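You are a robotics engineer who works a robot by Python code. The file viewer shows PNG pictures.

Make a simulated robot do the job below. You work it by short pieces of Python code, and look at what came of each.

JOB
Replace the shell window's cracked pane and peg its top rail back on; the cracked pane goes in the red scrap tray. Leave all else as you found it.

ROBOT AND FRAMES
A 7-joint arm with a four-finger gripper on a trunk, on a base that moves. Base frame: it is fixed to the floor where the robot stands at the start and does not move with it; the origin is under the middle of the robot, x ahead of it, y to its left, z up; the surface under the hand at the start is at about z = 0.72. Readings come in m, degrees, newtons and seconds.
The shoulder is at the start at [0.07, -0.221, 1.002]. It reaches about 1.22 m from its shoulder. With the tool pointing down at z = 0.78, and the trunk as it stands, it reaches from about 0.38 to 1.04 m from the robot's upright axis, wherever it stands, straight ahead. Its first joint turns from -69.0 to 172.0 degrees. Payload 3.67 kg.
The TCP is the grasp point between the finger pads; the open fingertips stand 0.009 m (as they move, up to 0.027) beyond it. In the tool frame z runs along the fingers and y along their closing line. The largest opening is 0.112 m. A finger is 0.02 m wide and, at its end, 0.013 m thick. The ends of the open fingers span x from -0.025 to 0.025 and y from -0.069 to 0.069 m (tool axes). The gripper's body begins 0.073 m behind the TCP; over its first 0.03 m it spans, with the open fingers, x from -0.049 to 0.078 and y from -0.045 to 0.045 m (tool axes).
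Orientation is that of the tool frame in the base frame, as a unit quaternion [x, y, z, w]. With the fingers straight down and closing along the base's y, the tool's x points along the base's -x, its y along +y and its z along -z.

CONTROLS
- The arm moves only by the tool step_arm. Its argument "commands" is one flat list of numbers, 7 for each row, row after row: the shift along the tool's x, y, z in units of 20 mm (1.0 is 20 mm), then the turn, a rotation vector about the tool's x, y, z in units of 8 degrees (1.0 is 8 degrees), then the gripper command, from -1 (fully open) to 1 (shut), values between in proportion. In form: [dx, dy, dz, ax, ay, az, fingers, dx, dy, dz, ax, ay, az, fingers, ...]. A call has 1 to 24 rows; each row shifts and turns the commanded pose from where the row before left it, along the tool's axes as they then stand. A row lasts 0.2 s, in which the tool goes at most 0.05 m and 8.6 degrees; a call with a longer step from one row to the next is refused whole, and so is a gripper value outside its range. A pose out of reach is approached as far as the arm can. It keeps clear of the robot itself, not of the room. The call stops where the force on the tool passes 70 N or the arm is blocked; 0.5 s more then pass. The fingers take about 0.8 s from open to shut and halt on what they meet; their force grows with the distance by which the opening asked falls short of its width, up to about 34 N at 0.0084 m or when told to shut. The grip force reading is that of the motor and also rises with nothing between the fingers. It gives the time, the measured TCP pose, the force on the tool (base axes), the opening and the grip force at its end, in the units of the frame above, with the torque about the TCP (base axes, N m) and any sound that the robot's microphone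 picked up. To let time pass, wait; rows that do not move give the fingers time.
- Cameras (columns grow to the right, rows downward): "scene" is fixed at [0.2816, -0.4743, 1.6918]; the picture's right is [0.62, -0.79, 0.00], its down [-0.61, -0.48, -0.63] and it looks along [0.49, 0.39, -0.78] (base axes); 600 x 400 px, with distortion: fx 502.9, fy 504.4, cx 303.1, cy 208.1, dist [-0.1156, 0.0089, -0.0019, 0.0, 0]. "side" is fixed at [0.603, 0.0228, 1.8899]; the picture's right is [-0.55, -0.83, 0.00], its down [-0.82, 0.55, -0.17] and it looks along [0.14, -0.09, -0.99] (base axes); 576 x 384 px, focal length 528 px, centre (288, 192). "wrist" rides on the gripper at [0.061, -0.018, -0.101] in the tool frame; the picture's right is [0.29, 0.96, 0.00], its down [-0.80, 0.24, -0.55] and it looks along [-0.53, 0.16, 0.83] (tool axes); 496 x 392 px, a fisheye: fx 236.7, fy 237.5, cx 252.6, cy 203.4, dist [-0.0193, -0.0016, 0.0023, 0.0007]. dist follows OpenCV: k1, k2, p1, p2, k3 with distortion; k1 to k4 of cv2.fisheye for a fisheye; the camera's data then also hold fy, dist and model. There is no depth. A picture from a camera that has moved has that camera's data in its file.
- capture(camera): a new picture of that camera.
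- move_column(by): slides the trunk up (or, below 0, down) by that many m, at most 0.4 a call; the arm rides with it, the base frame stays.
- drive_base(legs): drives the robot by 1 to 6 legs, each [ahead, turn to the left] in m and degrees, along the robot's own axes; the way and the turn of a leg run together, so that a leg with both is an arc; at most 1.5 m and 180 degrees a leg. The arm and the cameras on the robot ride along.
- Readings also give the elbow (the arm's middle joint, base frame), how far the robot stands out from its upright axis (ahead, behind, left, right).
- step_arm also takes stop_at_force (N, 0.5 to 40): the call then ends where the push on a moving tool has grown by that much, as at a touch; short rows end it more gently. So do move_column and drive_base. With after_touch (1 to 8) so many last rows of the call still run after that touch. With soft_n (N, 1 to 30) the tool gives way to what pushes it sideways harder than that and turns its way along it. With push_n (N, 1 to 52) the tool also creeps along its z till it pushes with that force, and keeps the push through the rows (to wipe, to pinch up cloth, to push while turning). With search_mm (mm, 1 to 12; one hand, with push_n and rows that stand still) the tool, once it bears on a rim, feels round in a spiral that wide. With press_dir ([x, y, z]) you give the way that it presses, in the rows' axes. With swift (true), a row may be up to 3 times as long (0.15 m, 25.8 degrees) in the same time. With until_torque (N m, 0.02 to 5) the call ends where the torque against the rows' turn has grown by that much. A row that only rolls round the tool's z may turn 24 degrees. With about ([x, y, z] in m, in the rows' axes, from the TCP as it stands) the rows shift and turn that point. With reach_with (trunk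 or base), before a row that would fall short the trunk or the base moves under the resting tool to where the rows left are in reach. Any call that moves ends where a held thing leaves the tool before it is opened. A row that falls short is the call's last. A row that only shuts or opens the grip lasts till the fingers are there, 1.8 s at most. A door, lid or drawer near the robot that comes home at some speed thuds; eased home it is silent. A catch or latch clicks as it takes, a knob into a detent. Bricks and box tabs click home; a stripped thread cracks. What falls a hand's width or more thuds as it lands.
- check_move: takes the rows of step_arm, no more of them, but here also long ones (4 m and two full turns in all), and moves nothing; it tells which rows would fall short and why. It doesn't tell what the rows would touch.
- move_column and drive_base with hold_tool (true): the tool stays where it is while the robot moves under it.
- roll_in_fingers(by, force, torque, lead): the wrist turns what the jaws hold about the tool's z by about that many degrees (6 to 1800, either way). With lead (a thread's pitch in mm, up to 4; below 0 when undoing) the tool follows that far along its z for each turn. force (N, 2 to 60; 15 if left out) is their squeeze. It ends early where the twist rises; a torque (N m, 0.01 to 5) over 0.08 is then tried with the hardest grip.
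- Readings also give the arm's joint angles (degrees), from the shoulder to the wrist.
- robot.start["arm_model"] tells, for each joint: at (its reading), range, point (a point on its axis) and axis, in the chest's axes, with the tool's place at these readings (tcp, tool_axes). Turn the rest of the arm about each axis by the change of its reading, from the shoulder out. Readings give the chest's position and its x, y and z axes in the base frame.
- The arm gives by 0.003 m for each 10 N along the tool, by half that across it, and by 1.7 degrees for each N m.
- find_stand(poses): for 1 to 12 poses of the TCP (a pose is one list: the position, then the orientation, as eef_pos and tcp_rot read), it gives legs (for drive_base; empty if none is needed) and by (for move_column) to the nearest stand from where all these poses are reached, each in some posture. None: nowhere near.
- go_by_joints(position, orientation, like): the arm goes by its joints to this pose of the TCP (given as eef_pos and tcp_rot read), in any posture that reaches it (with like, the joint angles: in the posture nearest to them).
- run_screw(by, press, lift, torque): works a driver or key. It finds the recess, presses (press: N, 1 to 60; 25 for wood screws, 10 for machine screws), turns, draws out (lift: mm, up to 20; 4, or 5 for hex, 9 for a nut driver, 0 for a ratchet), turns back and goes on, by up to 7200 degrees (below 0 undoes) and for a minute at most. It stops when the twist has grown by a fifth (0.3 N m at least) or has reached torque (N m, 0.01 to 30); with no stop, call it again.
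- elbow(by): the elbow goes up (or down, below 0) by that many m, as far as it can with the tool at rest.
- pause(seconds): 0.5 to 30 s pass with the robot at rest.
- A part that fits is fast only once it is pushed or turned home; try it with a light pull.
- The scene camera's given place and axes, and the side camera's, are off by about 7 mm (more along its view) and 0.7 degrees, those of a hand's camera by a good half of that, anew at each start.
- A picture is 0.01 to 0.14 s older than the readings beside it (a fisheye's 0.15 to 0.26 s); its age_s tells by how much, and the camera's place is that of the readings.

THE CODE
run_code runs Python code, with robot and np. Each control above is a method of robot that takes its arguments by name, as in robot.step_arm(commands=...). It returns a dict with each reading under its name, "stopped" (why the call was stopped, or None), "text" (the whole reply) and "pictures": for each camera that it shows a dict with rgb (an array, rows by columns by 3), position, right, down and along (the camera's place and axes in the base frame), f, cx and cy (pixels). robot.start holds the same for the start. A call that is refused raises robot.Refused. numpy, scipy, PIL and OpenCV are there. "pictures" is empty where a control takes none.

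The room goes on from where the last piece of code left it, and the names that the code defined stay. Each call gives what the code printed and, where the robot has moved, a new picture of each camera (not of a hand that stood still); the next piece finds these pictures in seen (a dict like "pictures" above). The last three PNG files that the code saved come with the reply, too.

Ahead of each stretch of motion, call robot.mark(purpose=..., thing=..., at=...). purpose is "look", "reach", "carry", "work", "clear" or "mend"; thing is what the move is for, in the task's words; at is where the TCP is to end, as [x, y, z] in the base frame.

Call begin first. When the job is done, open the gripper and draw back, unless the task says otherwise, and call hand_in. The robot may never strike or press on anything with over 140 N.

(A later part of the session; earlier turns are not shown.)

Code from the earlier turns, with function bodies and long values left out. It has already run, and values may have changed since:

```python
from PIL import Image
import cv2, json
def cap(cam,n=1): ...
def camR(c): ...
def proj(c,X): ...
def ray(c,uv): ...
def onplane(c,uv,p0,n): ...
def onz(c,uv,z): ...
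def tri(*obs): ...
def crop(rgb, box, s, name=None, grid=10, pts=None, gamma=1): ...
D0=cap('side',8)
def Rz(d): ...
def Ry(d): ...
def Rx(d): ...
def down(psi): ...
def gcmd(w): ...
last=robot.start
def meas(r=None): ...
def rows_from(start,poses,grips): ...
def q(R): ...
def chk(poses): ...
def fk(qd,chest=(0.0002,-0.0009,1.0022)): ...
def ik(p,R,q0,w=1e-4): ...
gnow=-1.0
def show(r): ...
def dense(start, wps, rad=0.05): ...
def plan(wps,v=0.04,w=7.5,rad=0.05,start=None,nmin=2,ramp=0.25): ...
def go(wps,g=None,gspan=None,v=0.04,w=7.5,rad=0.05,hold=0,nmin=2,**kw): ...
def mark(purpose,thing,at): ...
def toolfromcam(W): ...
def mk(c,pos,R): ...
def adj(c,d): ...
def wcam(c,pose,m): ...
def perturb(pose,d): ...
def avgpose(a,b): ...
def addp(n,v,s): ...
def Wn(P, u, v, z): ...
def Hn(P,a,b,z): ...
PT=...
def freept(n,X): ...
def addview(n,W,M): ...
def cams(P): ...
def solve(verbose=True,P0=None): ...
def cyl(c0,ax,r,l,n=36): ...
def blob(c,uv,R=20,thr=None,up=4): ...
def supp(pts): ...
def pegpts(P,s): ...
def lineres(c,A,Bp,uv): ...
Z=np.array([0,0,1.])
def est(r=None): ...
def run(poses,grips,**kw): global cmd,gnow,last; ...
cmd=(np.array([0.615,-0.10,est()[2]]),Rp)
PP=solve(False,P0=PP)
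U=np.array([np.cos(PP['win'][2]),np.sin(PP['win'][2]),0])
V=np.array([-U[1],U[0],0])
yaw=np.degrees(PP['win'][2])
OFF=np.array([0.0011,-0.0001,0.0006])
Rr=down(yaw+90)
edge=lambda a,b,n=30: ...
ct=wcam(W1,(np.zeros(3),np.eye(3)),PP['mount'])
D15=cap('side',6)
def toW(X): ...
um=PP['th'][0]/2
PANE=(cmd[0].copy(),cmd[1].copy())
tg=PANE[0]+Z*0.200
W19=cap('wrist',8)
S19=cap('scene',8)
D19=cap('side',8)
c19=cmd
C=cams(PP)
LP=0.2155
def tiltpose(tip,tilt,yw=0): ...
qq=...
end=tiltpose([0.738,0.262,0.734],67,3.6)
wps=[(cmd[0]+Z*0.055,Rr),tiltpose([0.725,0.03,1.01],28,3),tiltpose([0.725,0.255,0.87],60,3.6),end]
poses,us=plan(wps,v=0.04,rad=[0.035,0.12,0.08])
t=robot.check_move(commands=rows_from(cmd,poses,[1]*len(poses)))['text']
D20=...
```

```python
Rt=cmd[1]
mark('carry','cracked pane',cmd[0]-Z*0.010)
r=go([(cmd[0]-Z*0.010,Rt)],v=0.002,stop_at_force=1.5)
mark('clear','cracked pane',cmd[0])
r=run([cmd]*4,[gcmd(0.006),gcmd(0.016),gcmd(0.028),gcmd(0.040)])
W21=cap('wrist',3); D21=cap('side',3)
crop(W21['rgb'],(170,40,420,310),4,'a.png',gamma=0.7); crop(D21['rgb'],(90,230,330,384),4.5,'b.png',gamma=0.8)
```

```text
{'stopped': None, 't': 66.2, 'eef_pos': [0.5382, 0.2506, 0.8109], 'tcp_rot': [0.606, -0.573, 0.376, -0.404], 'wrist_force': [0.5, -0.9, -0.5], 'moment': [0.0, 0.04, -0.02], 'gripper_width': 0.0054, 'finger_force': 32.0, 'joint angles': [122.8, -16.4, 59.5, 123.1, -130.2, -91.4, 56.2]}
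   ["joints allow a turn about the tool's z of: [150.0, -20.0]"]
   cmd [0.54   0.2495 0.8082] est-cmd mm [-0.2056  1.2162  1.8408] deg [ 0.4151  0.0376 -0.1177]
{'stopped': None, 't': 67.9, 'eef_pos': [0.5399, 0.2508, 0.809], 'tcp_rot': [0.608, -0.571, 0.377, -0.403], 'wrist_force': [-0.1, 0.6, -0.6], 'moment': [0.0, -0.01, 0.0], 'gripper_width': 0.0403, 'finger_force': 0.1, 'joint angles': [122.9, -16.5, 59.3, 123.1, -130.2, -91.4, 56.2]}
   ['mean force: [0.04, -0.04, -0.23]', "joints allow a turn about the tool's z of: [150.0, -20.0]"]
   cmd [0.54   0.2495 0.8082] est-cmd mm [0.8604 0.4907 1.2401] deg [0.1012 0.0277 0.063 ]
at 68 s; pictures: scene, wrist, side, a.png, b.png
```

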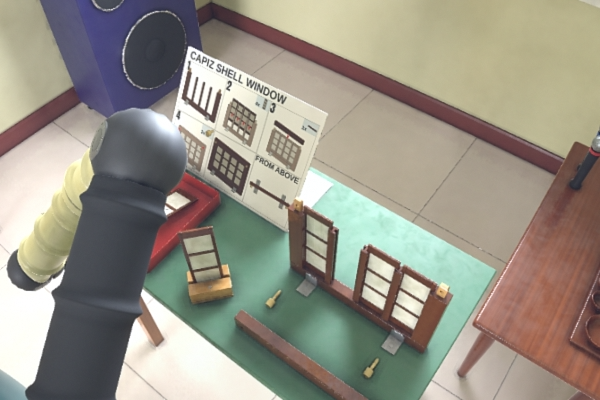

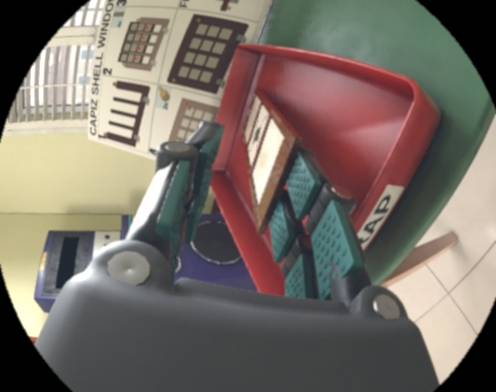

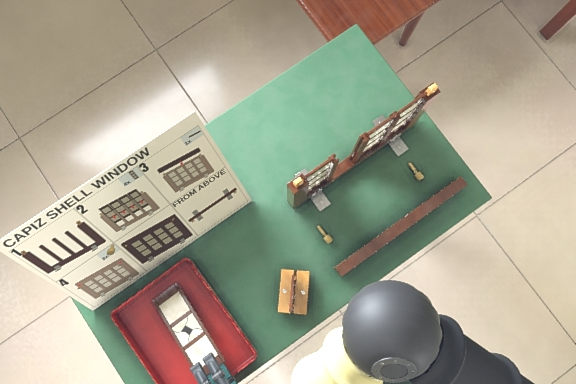

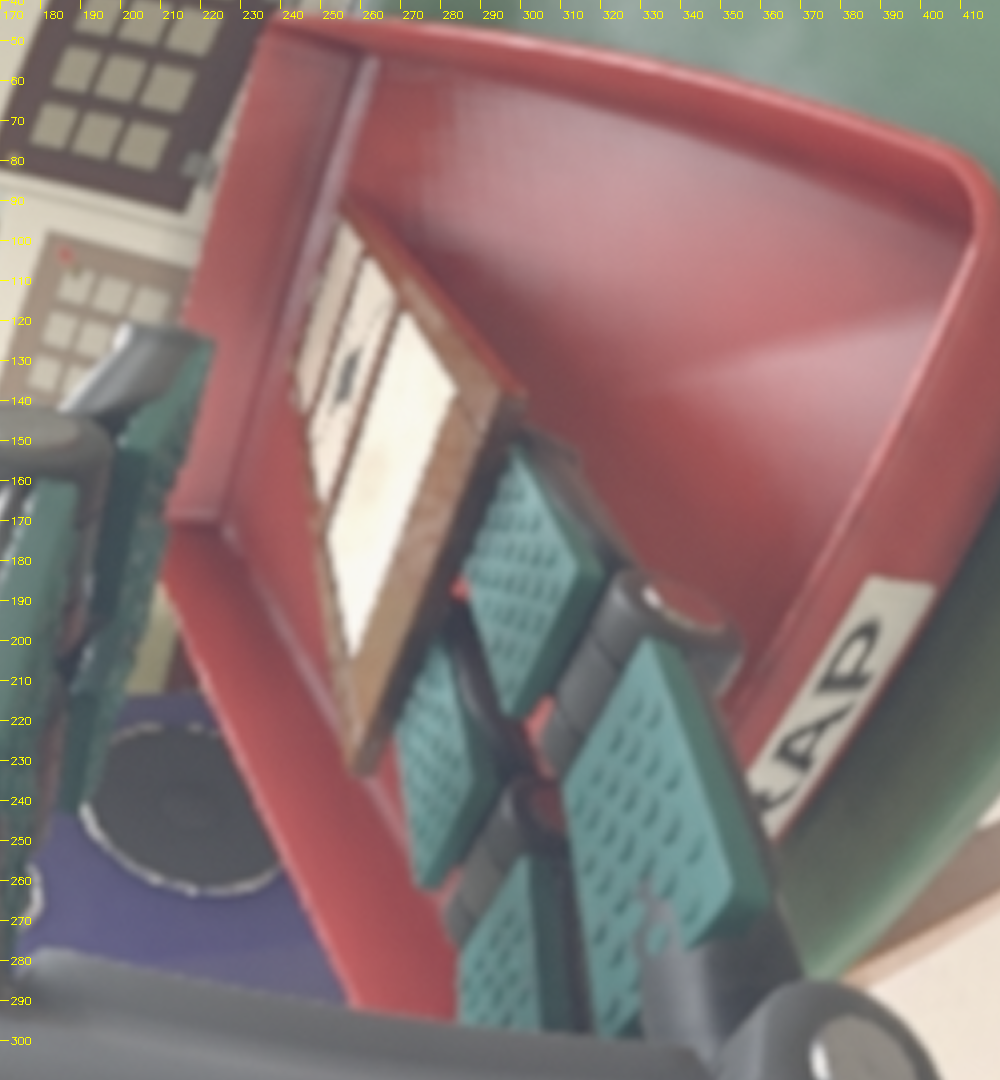

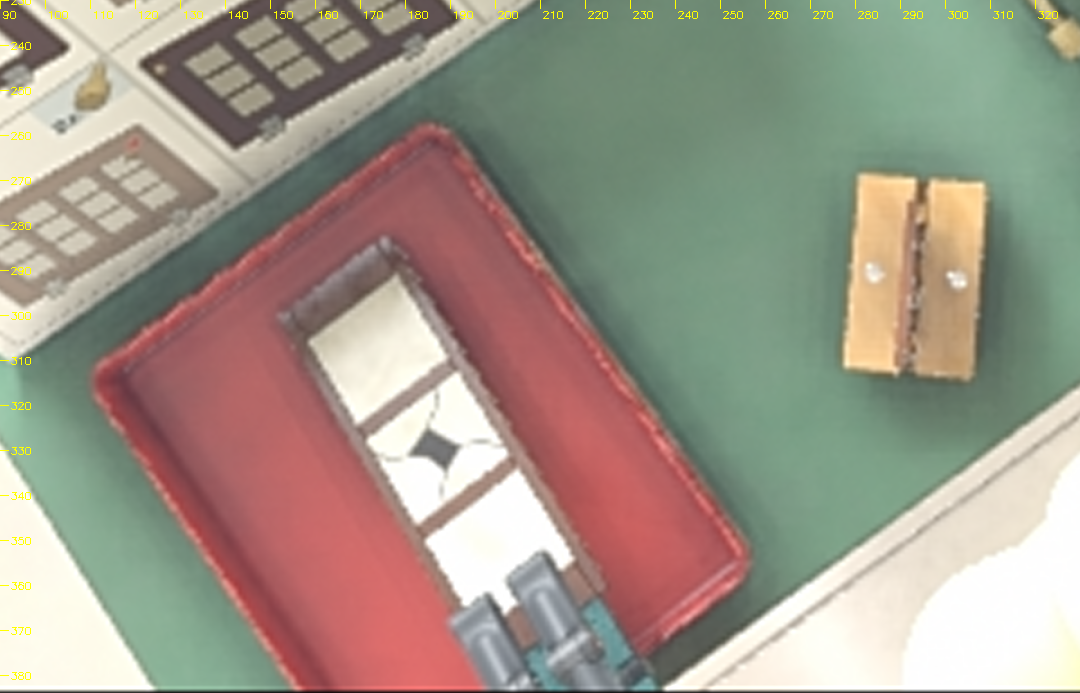

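```python
lt=np.array([0,0.02,0.026]); ptip=cmd[0]+cmd[1]@lt; print(ptip)
R1=Rz(3.6)@Ry(-46)@down(90); p1=ptip+[-0.024,-0.0015,0.002]-R1@lt
hy=np.degrees(PP['hold'][2]); A_=np.array([np.cos(PP['hold'][2]),np.sin(PP['hold'][2]),0]); N_=np.array([-A_[1],A_[0],0])
ptop=(PP['paneTL']+PP['paneTR'])/2; hc=Hn(PP,0,0,0); print(hy,ptop,(ptop-hc)@A_,(ptop-hc)@N_)
Rh=down(hy+180)
tgH=ptop-N_*0.003+Z*0.0105+OFF
ps1,_=plan([(p1,R1)],v=0.008,w=4.5)
wps=[(p1+[-0.005,0,0.09],Rz(8)@Ry(-30)@down(90)),([0.565,0.15,1.04],down(128)),(tgH+Z*0.09,Rh),(tgH+Z*0.022,Rh)]
ps2,us=plan(wps,start=ps1[-1],v=0.04,w=8,rad=[0.05,0.06,0.05])
print(len(ps1),len(ps2)); t=robot.check_move(commands=rows_from(cmd,[ps1[-1]]+ps2,[0]*(1+len(ps2))))['text']; print(t)
if 'every row' in t:
    mark('clear','cracked pane',p1)
    r=run(ps1,[gnow]*len(ps1))
    D22=cap('side',2); W22=cap('wrist',2)
    crop(W22['rgb'],(170,20,450,310),3.5,'a.png',gamma=0.7); crop(D22['rgb'],(90,230,330,384),4.5,'b.png',gamma=0.8)
```

```text
[0.5561 0.2506 0.7796]
-38.09834611811866 [0.5867 0.0318 0.9303] 0.0005992700906876408 0.006026616969714598
7 15
every row is in reach
{'stopped': None, 't': 69.8, 'eef_pos': [0.5246, 0.2491, 0.8159], 'tcp_rot': [0.67, -0.63, 0.269, -0.285], 'wrist_force': [-0.4, -0.1, -0.5], 'moment': [0.0, 0.04, -0.02], 'gripper_width': 0.0403, 'finger_force': 0.0, 'joint angles': [120.9, -7.6, 67.1, 122.1, -115.8, -79.4, 42.5]}
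   ["joints allow a turn about the tool's z of: [150.0, -100.0]"]
   cmd [0.5273 0.2488 0.8141] est-cmd mm [-0.2337 -0.0693  1.9667] deg [-0.0679 -0.1651 -0.1083]
at 70 s; pictures: scene, wrist, side, a.png, b.png
```

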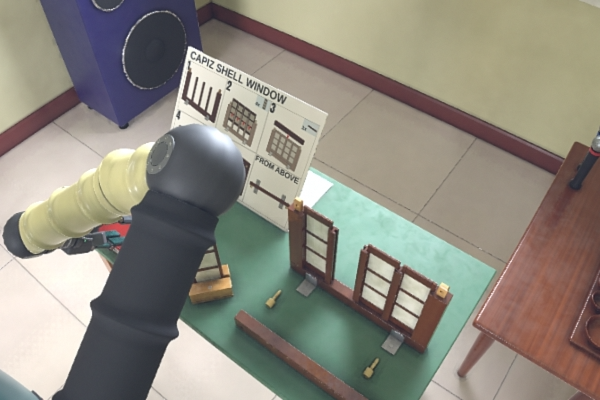

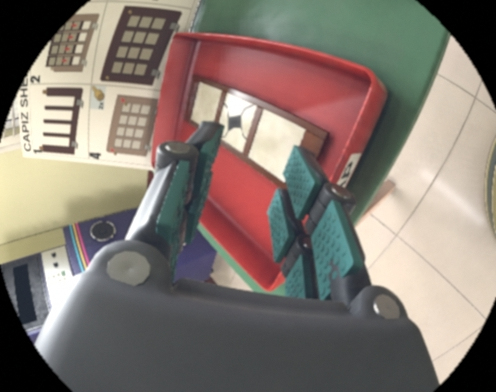

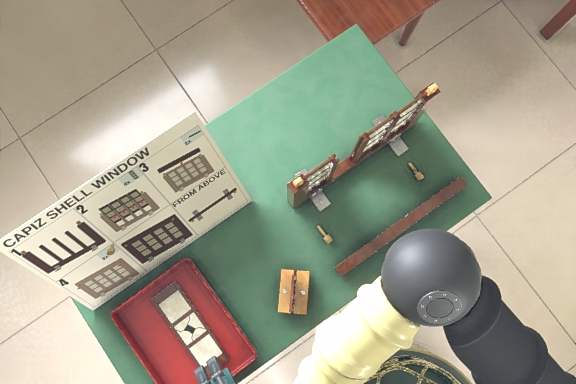

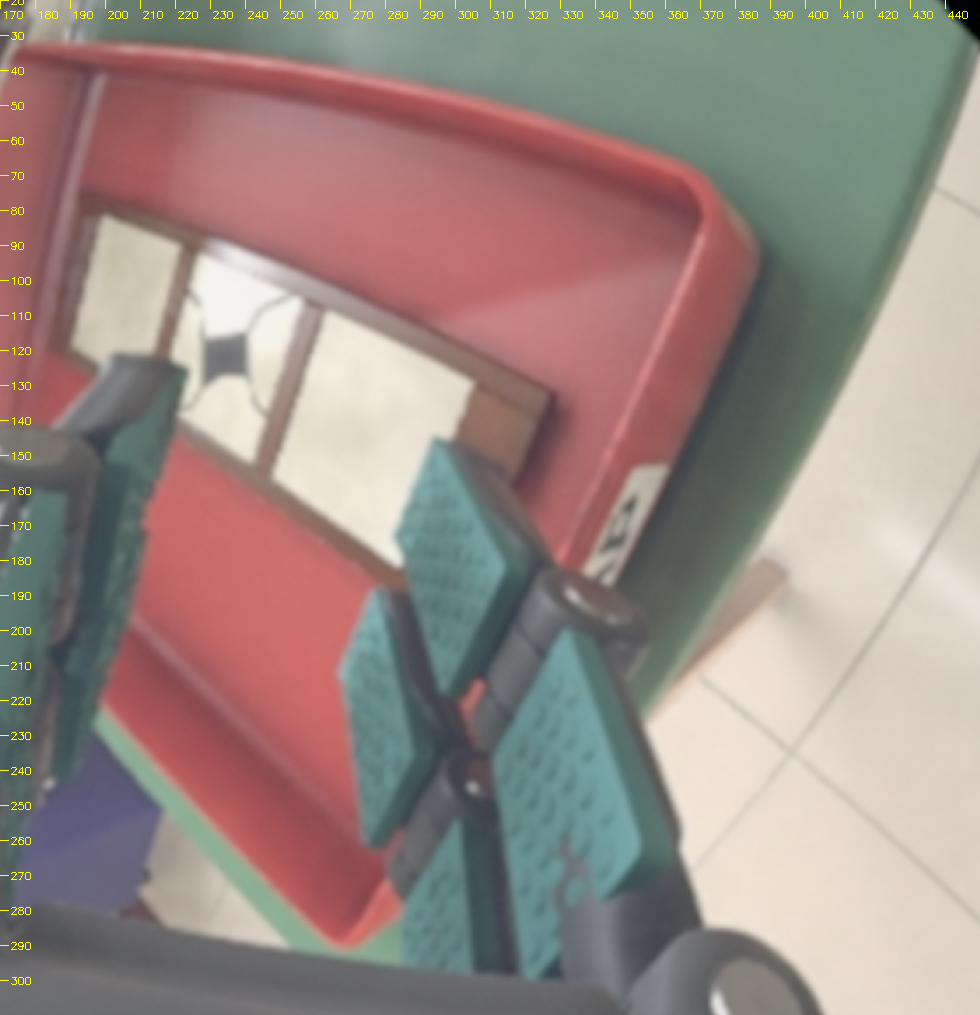

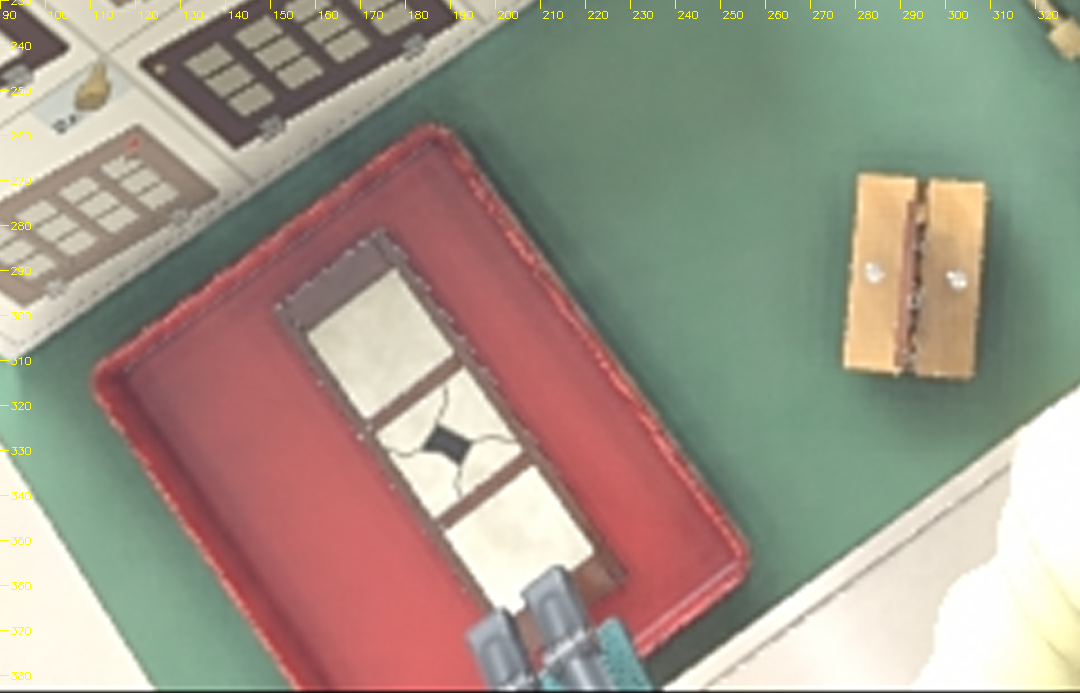

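```python
mark('reach','spare pane',tgH)
g0=gnow; r=run(ps2,[float(g0+(gcmd(0.034)-g0)*np.clip(u-1,0,1)) for u in us])
W23=cap('wrist',8); M23=meas(); c23=cmd; S23=cap('scene',3); D23=cap('side',3)
cc=wcam(W23,avgpose(toolfromcam(W23),M23),PP['mount'])
crop(W23['rgb'],(190,60,320,240),6.5,'a.png',grid=10,gamma=0.7,pts=proj(cc,[PT[k](PP) for k in PT]))
crop(W23['rgb'],(215,100,285,225),9.5,'b.png',grid=10,gamma=0.7)
```

```text
{'stopped': None, 't': 73.1, 'eef_pos': [0.5837, 0.0308, 0.9642], 'tcp_rot': [0.945, -0.326, -0.001, -0.002], 'wrist_force': [0.0, 0.5, -0.3], 'moment': [0.01, 0.01, 0.0], 'gripper_width': 0.0342, 'finger_force': 0.0, 'joint angles': [112.9, 29.4, 86.4, 114.8, -68.6, -88.5, -57.4]}
   ["joints allow a turn about the tool's z of: [290.0, -120.0]"]
   cmd [0.5859 0.0294 0.9634] est-cmd mm [-0.0311  0.7999  1.4554] deg [0.2541 0.0335 0.0322]
at 73 s; pictures: scene, wrist, side, a.png, b.png
```

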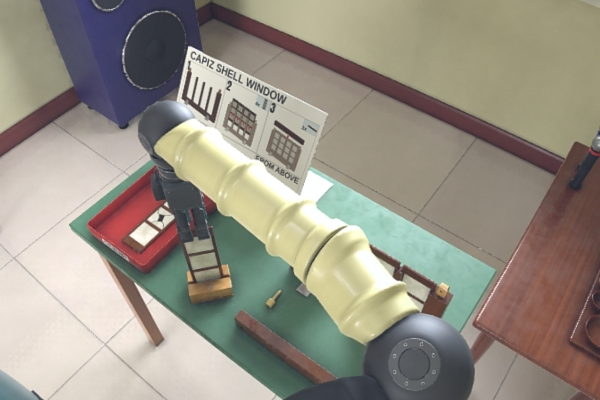

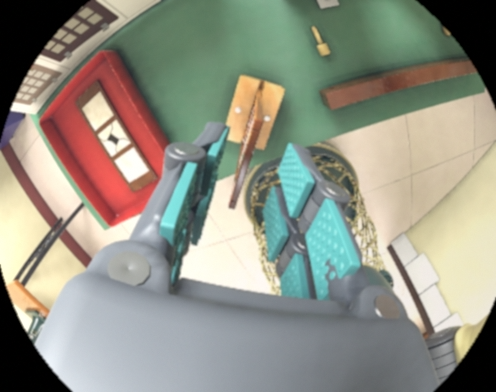

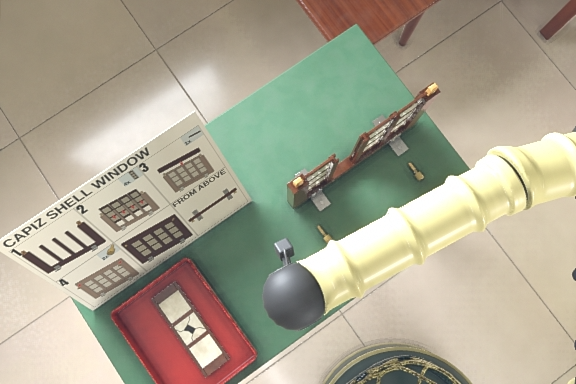

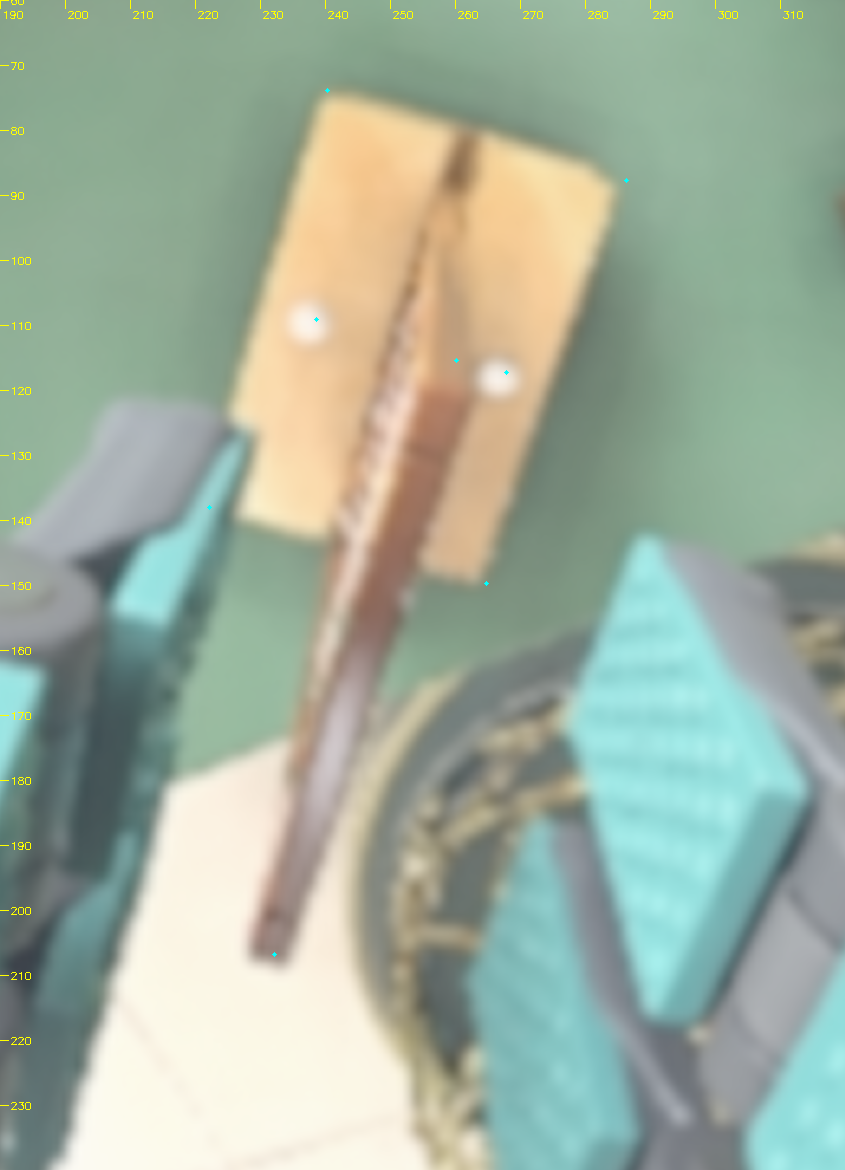

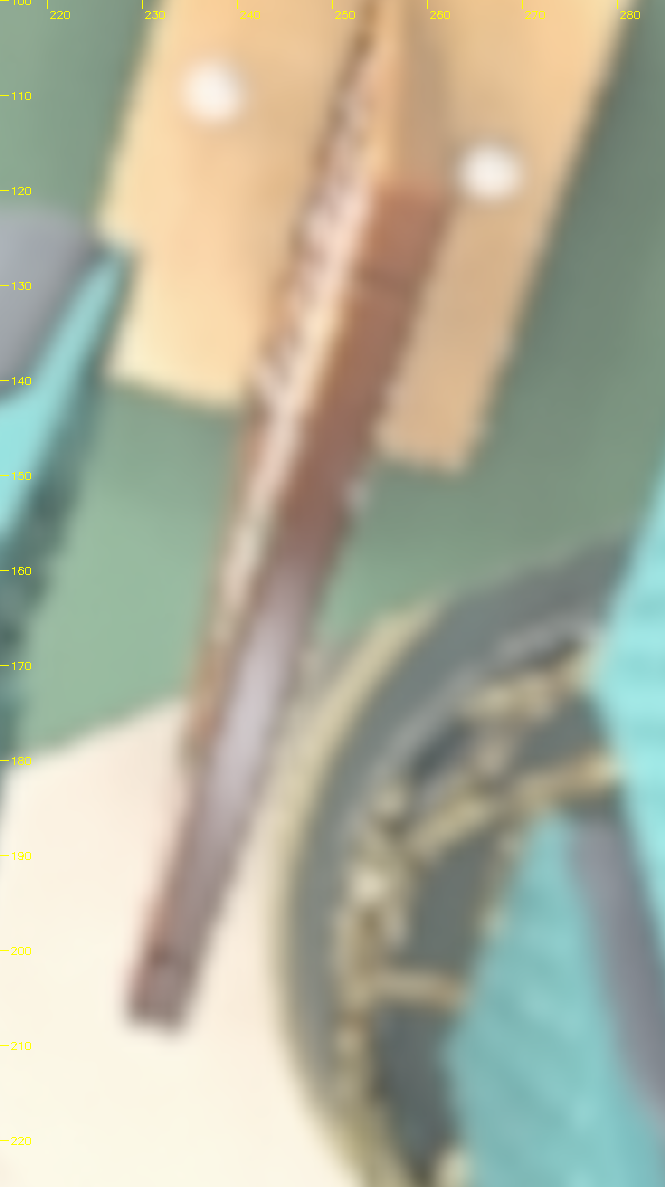

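```python
for zz in (0.031,0.0325,0.034):
    e=np.array([onz(ct,uv,zz) for uv in ((262.5,120.8),(254.8,119),(234.3,209),(228.2,207.5))]); print(zz,e.mean(0),e[:2].mean(0)-e[2:].mean(0))
zh=c23[0][2]-0.0006+0.001-(PP['zt'][0]+PP['hdim'][2])
hcn=np.array([onz(ct,uv,zh) for uv in ((239,73.8),(285,87.5),(264.3,149.8),(237.3,109.7),(266.5,118.2),(261.7,80))]); print(zh,hcn)
```

```text
0.031 [ 0.0001 -0.0027  0.031 ] [ 0.0626 -0.      0.    ]
0.0325 [-0.0006 -0.0026  0.0325] [ 0.0633 -0.      0.    ]
0.034 [-0.0012 -0.0024  0.034 ] [ 0.064 -0.     0.   ]
0.20612051715642854 [[ 0.0458 -0.0275  0.2061]
 [ 0.0458  0.0329  0.2061]
 [-0.0447  0.034   0.2061]
 [-0.0008 -0.0166  0.2061]
 [-0.0011  0.0231  0.2061]
 [ 0.0459  0.0019  0.2061]]
at 73 s; pictures: none, as the robot has not moved
```

```python
tg=cmd[0]+cmd[1]@np.array([-0.0011,0.0024,0.0233]); c0=cmd[0]
mark('reach','spare pane',tg)
r=run([(c0+(tg-c0)*t,Rh) for t in (0.15,0.5,0.85,1,1,1,1,1,1)],[gcmd(0.032),gcmd(0.029),gcmd(0.025),gcmd(0.019),gcmd(0.013),gcmd(0.007),1,1,1])
W24=cap('wrist',8)
Image.fromarray(np.hstack([crop(W['rgb'],(215,75,295,245),6.5,gamma=0.7) for W in (W19,W24)])).save('a.png')
```

```text
{'stopped': None, 't': 75.4, 'eef_pos': [0.5831, 0.0281, 0.9414], 'tcp_rot': [0.945, -0.326, -0.002, -0.002], 'wrist_force': [-0.9, 0.2, -0.4], 'moment': [-0.02, -0.02, -0.01], 'gripper_width': 0.0054, 'finger_force': 32.5, 'joint angles': [111.3, 29.7, 85.4, 116.1, -70.6, -87.1, -56.7]}
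   ['mean force: [0.19, -0.03, -0.01]', "joints allow a turn about the tool's z of: [300.0, -120.0]"]
   cmd [0.5836 0.0281 0.9401] est-cmd mm [1.4727 0.1973 1.1909] deg [0.2915 0.1419 0.0322]
at 75 s; pictures: scene, wrist, side, a.png
```

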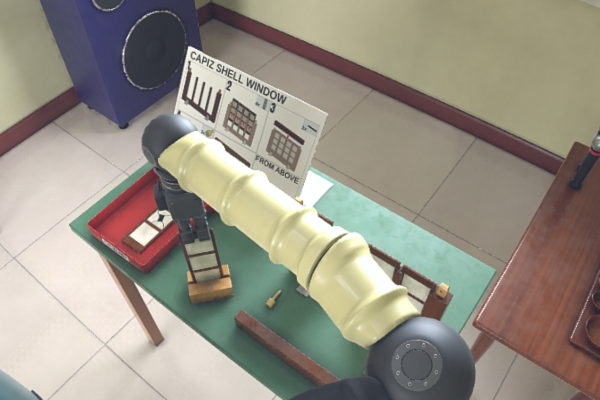

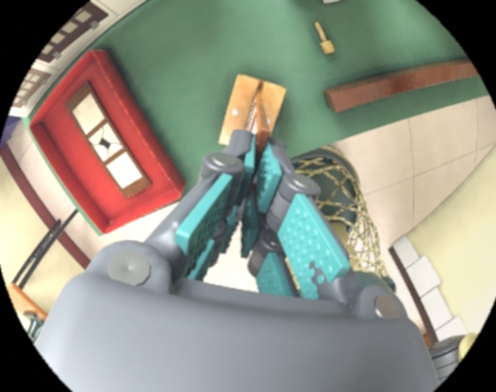

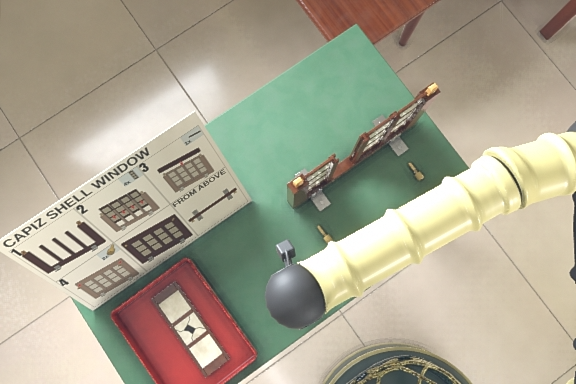

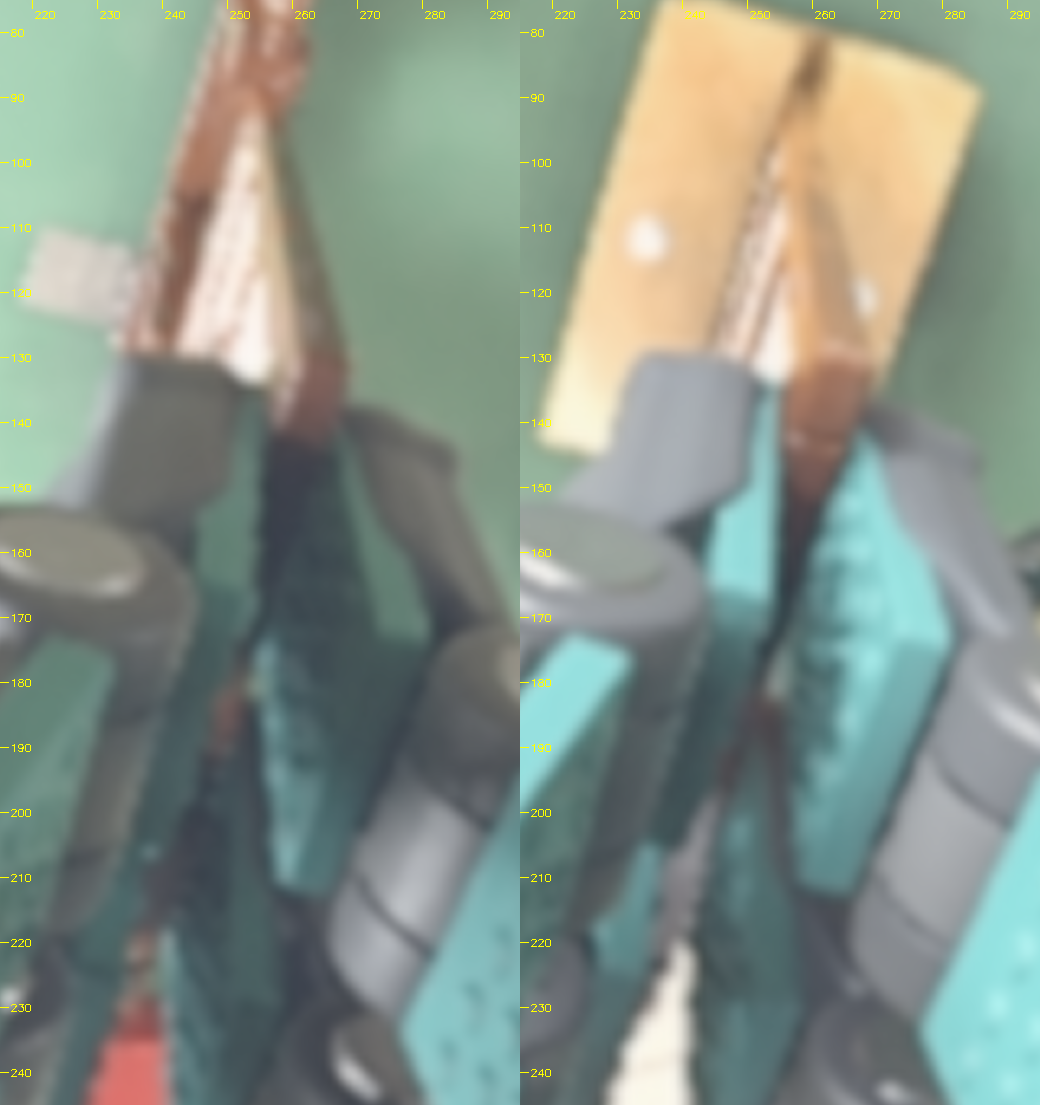

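```python
ps1,_=plan([(cmd[0]+Z*0.075,Rh)],v=0.014,ramp=0.3)
wps=[(cmd[0]+Z*0.12,Rh),([0.66,-0.14,1.215],down(yaw+98)),(c19[0]+Z*0.05,Rr),(c19[0],Rr)]
psA,_=plan([(cmd[0]+Z*0.045,Rh)],v=0.010,nmin=5)
ps,us=plan(wps,v=0.035,rad=[0.05,0.06,0.03])
# ease the first centimetres out of the holder
lead=[(cmd[0]+Z*h,Rh) for h in (0.002,0.007,0.015,0.026,0.040)]
ps=lead+[x for x in ps if x[0][2]>cmd[0][2]+0.052]
for p,R in ps: print(p,(p+R[:,2]*LP)[2].round(3))
t=robot.check_move(commands=rows_from(cmd,ps[:24],[1]*len(ps[:24])))['text']; print(len(ps),t)
if 'every row' in t:
    mark('carry','spare pane',PANE[0])
    r=run(ps,[1]*len(ps))
    W25=cap('wrist',8); S25=cap('scene',8); D25=cap('side',8)
    Image.fromarray(np.hstack([crop(W['rgb'],(228,65,283,150),11,gamma=0.7) for W in (W19,W25)])).save('a.png')
    Image.fromarray(np.hstack([crop(W['rgb'],(325,112,380,172),11,gamma=0.9) for W in (D19,D25)])).save('b.png')
    Image.fromarray(np.hstack([crop(W['rgb'],(320,175,375,255),11,gamma=0.7) for W in (S19,S25)])).save('c.png')
```

```text
[0.5836 0.0281 0.9421] 0.727
[0.5836 0.0281 0.9471] 0.732
[0.5836 0.0281 0.9551] 0.74
[0.5836 0.0281 0.9661] 0.751
[0.5836 0.0281 0.9801] 0.765
[0.5839 0.0275 1.0233] 0.808
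[0.5875 0.0196 1.0552] 0.84
[0.5952 0.0026 1.0826] 0.867
[ 0.6055 -0.0201  1.1046] 0.889
[ 0.6161 -0.0433  1.126 ] 0.91
[ 0.6266 -0.0666  1.1473] 0.932
[ 0.6372 -0.0898  1.1687] 0.953
[ 0.6488 -0.1132  1.1893] 0.974
[ 0.6657 -0.1371  1.2049] 0.989
[ 0.6881 -0.1601  1.2133] 0.998
[ 0.7141 -0.1807  1.2145] 0.999
[ 0.7402 -0.2003  1.2102] 0.995
[ 0.7488 -0.2067  1.1836] 0.968
[ 0.7488 -0.2067  1.167 ] 0.951
[ 0.7488 -0.2067  1.1641] 0.949
20 every row is in reach
{'stopped': None, 't': 79.9, 'eef_pos': [0.7463, -0.2078, 1.166], 'tcp_rot': [0.717, -0.697, -0.003, 0.0], 'wrist_force': [0.1, -0.5, -0.2], 'moment': [-0.01, -0.01, -0.04], 'gripper_width': 0.0054, 'finger_force': 32.5, 'joint angles': [135.2, 37.4, 65.7, 86.4, -55.6, -98.0, -47.9]}
   ["joints allow a turn about the tool's z of: [270.0, -130.0]"]
   cmd [ 0.7488 -0.2067  1.1641] est-cmd mm [ 0.3691 -0.714   1.3835] deg [ 0.2395  0.2466 -0.0578]
at 80 s; pictures: scene, wrist, side, a.png, b.png, c.png
```

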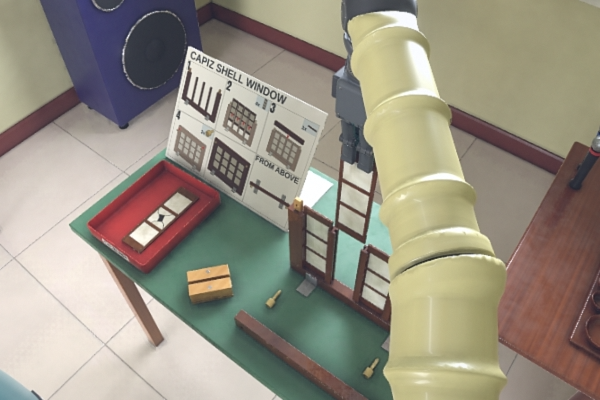

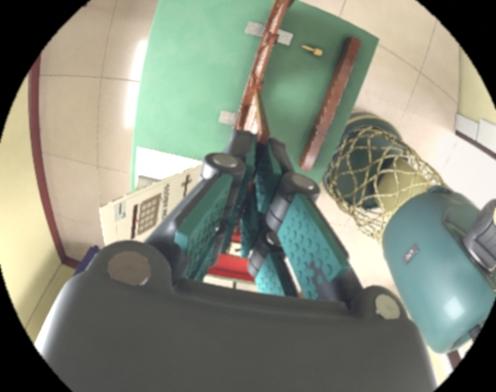

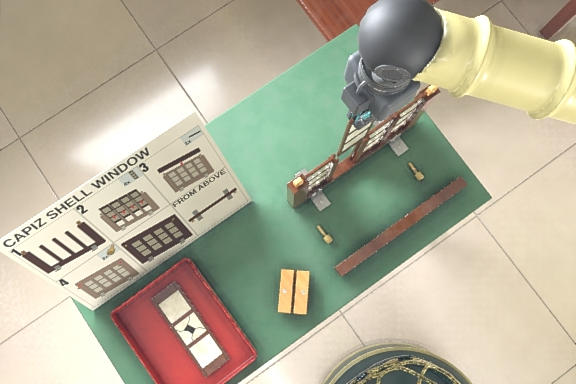

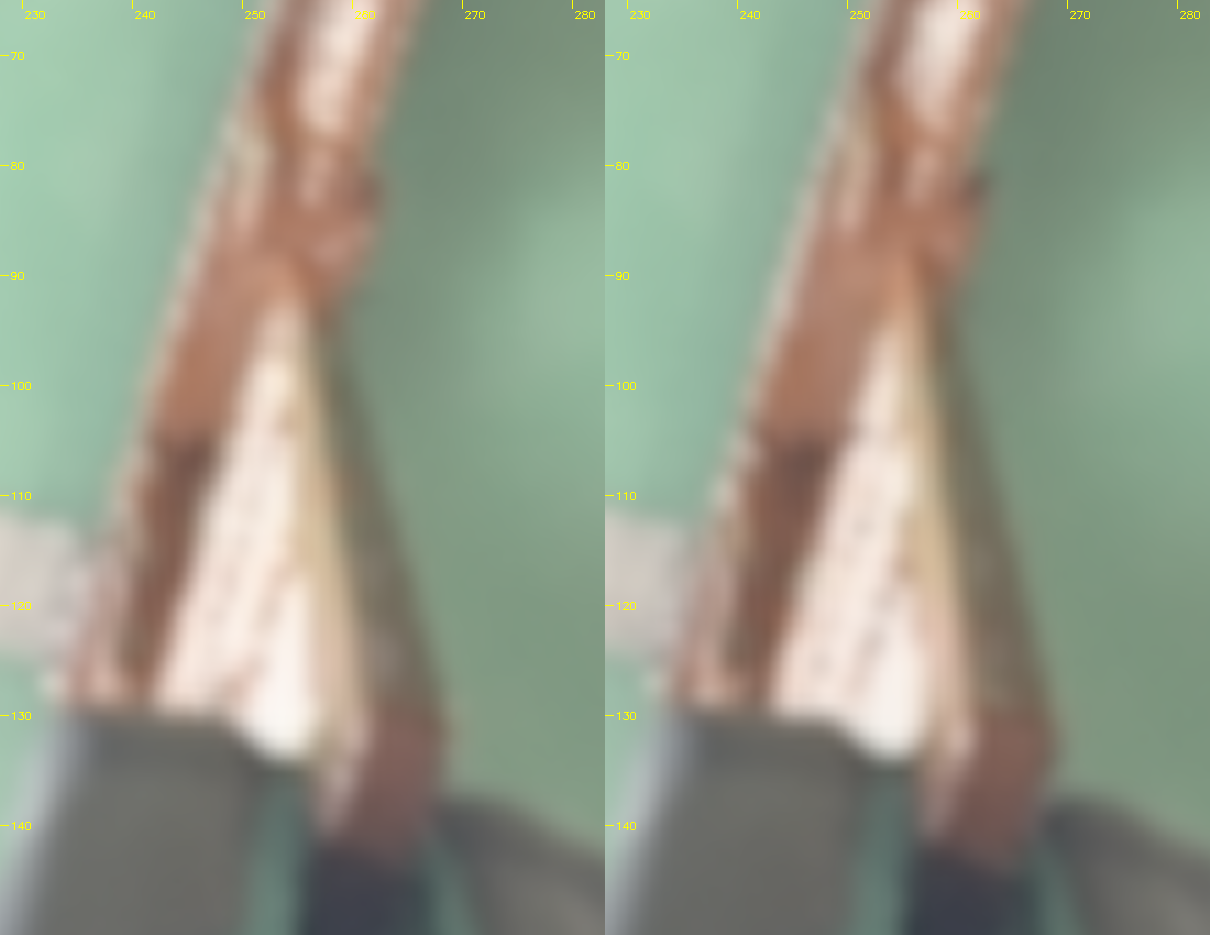

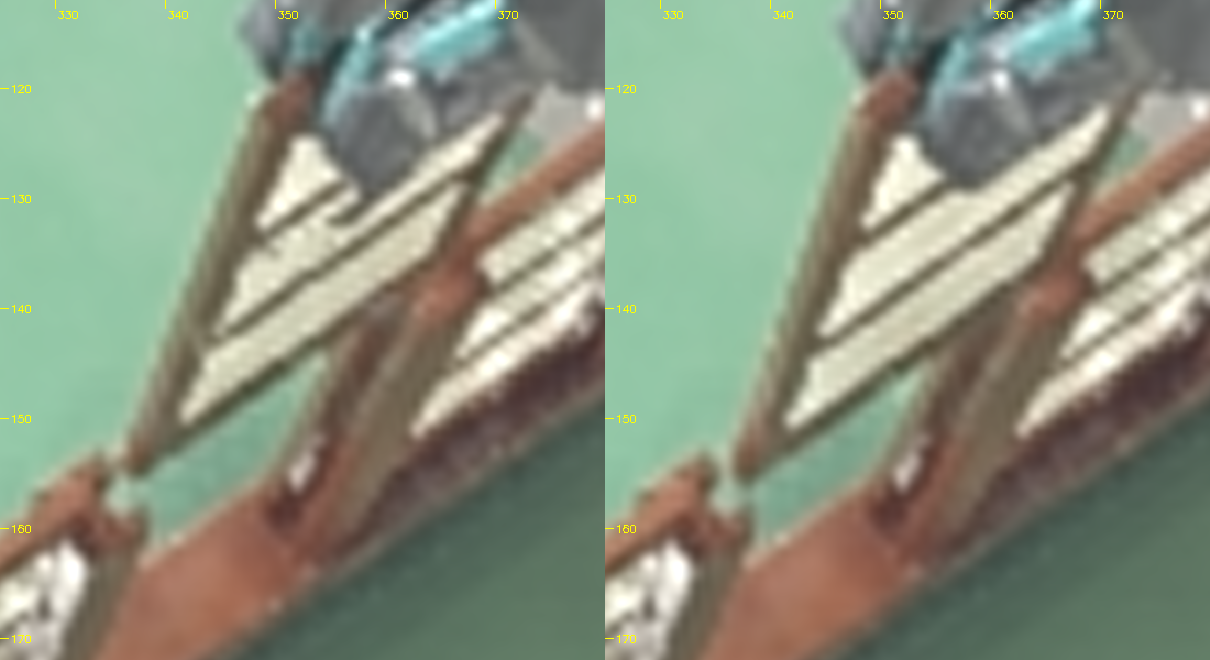

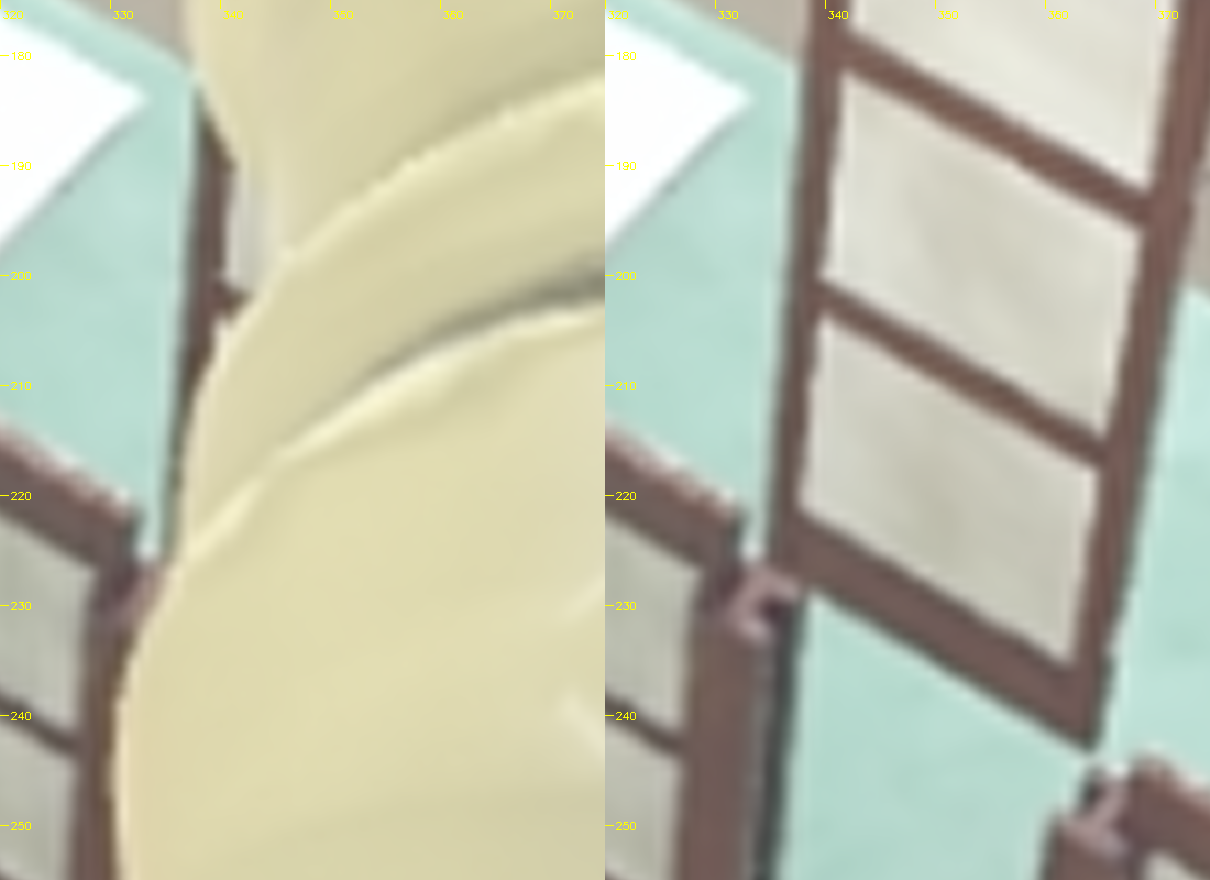

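```python
def rect(c,img,z,vr=(0.095,-0.025),ur=(0.03,-0.008),s=10000):
    vs=np.linspace(vr[0],vr[1],int(abs(vr[0]-vr[1])*s)); us=np.linspace(ur[0],ur[1],int(abs(ur[0]-ur[1])*s))
    VV,UU=np.meshgrid(vs,us); X=Wn(PP,0,0,0)*[1,1,0]+UU[...,None]*U+VV[...,None]*V+Z*z
    uv=proj(c,X.reshape(-1,3)).reshape(*VV.shape,2).astype(np.float32)
    return cv2.remap(np.asarray(img,np.float32),uv[...,0],uv[...,1],cv2.INTER_CUBIC),us,vs
def draw(im,us,vs):
    im=np.ascontiguousarray(np.clip(im,0,255).astype(np.uint8))
    for u in np.arange(-0.005,0.03,0.005):
        y=int(np.argmin(abs(us-u))); cv2.line(im,(0,y),(12,y),(255,255,0)); cv2.putText(im,'%d'%round(u*1000),(14,y+4),0,0.4,(0,0,255))
    for v in np.arange(-0.02,0.095,0.01):
        x=int(np.argmin(abs(vs-v))); cv2.line(im,(x,0),(x,12),(255,255,0)); cv2.putText(im,'%d'%round(v*1000),(x,24),0,0.4,(0,0,255))
    return im
DE=D20
Image.fromarray(np.vstack([draw(*rect(C['D'],DE['rgb'],0.932)),draw(*rect(C['D'],D19['rgb'],0.948)),draw(*rect(C['D'],D25['rgb'],0.949))])).save('a.png')
def edgeu(img,z,v0,v1,u0,u1):
    im,us,vs=rect(C['D'],img,z,(v0,v1),(u0,u1)); pr=im[...,1].mean(1); a,b=pr[:5].mean(),pr[-5:].mean(); k=np.argmax(np.abs(np.gradient(cv2.GaussianBlur(pr[:,None],(0,0),4)[:,0]))); return round(us[k]*1000,2)
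print('old front edge',edgeu(D19['rgb'],0.948,0.06,0.03,0.013,0.005),'new',edgeu(D25['rgb'],0.949,0.06,0.03,0.013,0.005))
print('back edges p1,p3',edgeu(D25['rgb'],0.953,0.13,0.09,0.021,0.012),edgeu(D25['rgb'],0.953,-0.012,-0.025,0.021,0.012),'p2 in place',edgeu(D15['rgb'],0.953,0.06,0.02,0.021,0.012))
print('rail edges',edgeu(D0['rgb'],0.971,0.06,0.02,0.028,0.018))
for n,uv in (('BL',(335.3,226.7)),('BR',(363.6,243.3))): print(n,toW(onplane(C['S'],uv,Wn(PP,um-0.002,0,0),U)))
for n,uv in (('groove L front lip',(335.8,231.5)),('groove L bottom',(334.2,230.3)),('mul2 web',(365.7,248.2))): print(n,toW(onz(C['S'],uv,0.9325)))
```

```text
old front edge 12.29 new 11.48
back edges p1,p3 13.82 12.91 p2 in place 13.01
rail edges 22.85
BL [0.0093 0.0664 0.9485]
BR [0.0093 0.0046 0.9494]
groove L front lip [0.011  0.0654 0.9325]
groove L bottom [0.0115 0.0693 0.9325]
mul2 web [0.0134 0.0007 0.9325]
at 80 s; pictures: a.png
```

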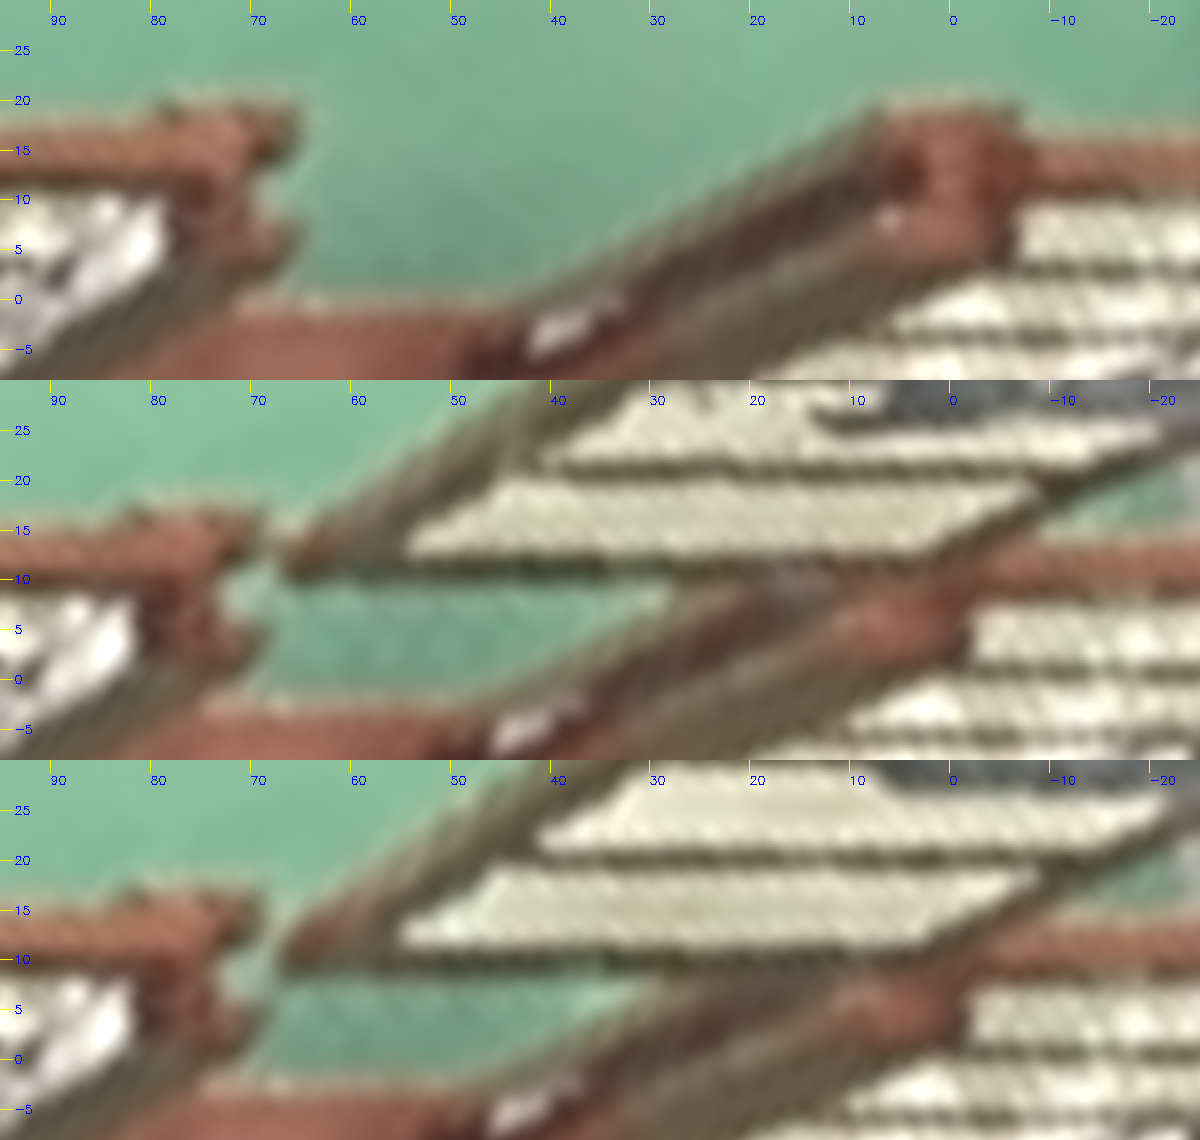

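```python
corr=U*0.0006+V*0.0002
mark('carry','spare pane',PANE[0]+corr)
r=go([(cmd[0]+corr-Z*0.006,Rr),(cmd[0]+corr-Z*0.032,Rr)],v=0.003,rad=0.003,stop_at_force=3)
S26=cap('scene',4); D26=cap('side',4)
crop(S26['rgb'],(315,185,385,275),11,'a.png',gamma=0.7); crop(D26['rgb'],(320,112,385,177),12,'b.png')
```

```text
{'stopped': None, 't': 82.9, 'eef_pos': [0.7482, -0.205, 1.1319], 'tcp_rot': [0.717, -0.697, -0.001, 0.0], 'wrist_force': [0.2, 0.4, 0.0], 'moment': [-0.01, -0.07, -0.01], 'gripper_width': 0.0054, 'finger_force': 32.2, 'joint angles': [133.8, 38.6, 65.2, 89.3, -57.0, -95.5, -46.8]}
   ["joints allow a turn about the tool's z of: [270.0, -130.0]"]
   cmd [ 0.7494 -0.2065  1.1321] est-cmd mm [ 0.5536 -0.0586  0.4801] deg [ 0.0798  0.0822 -0.0578]
at 83 s; pictures: scene, wrist, side, a.png, b.png
```

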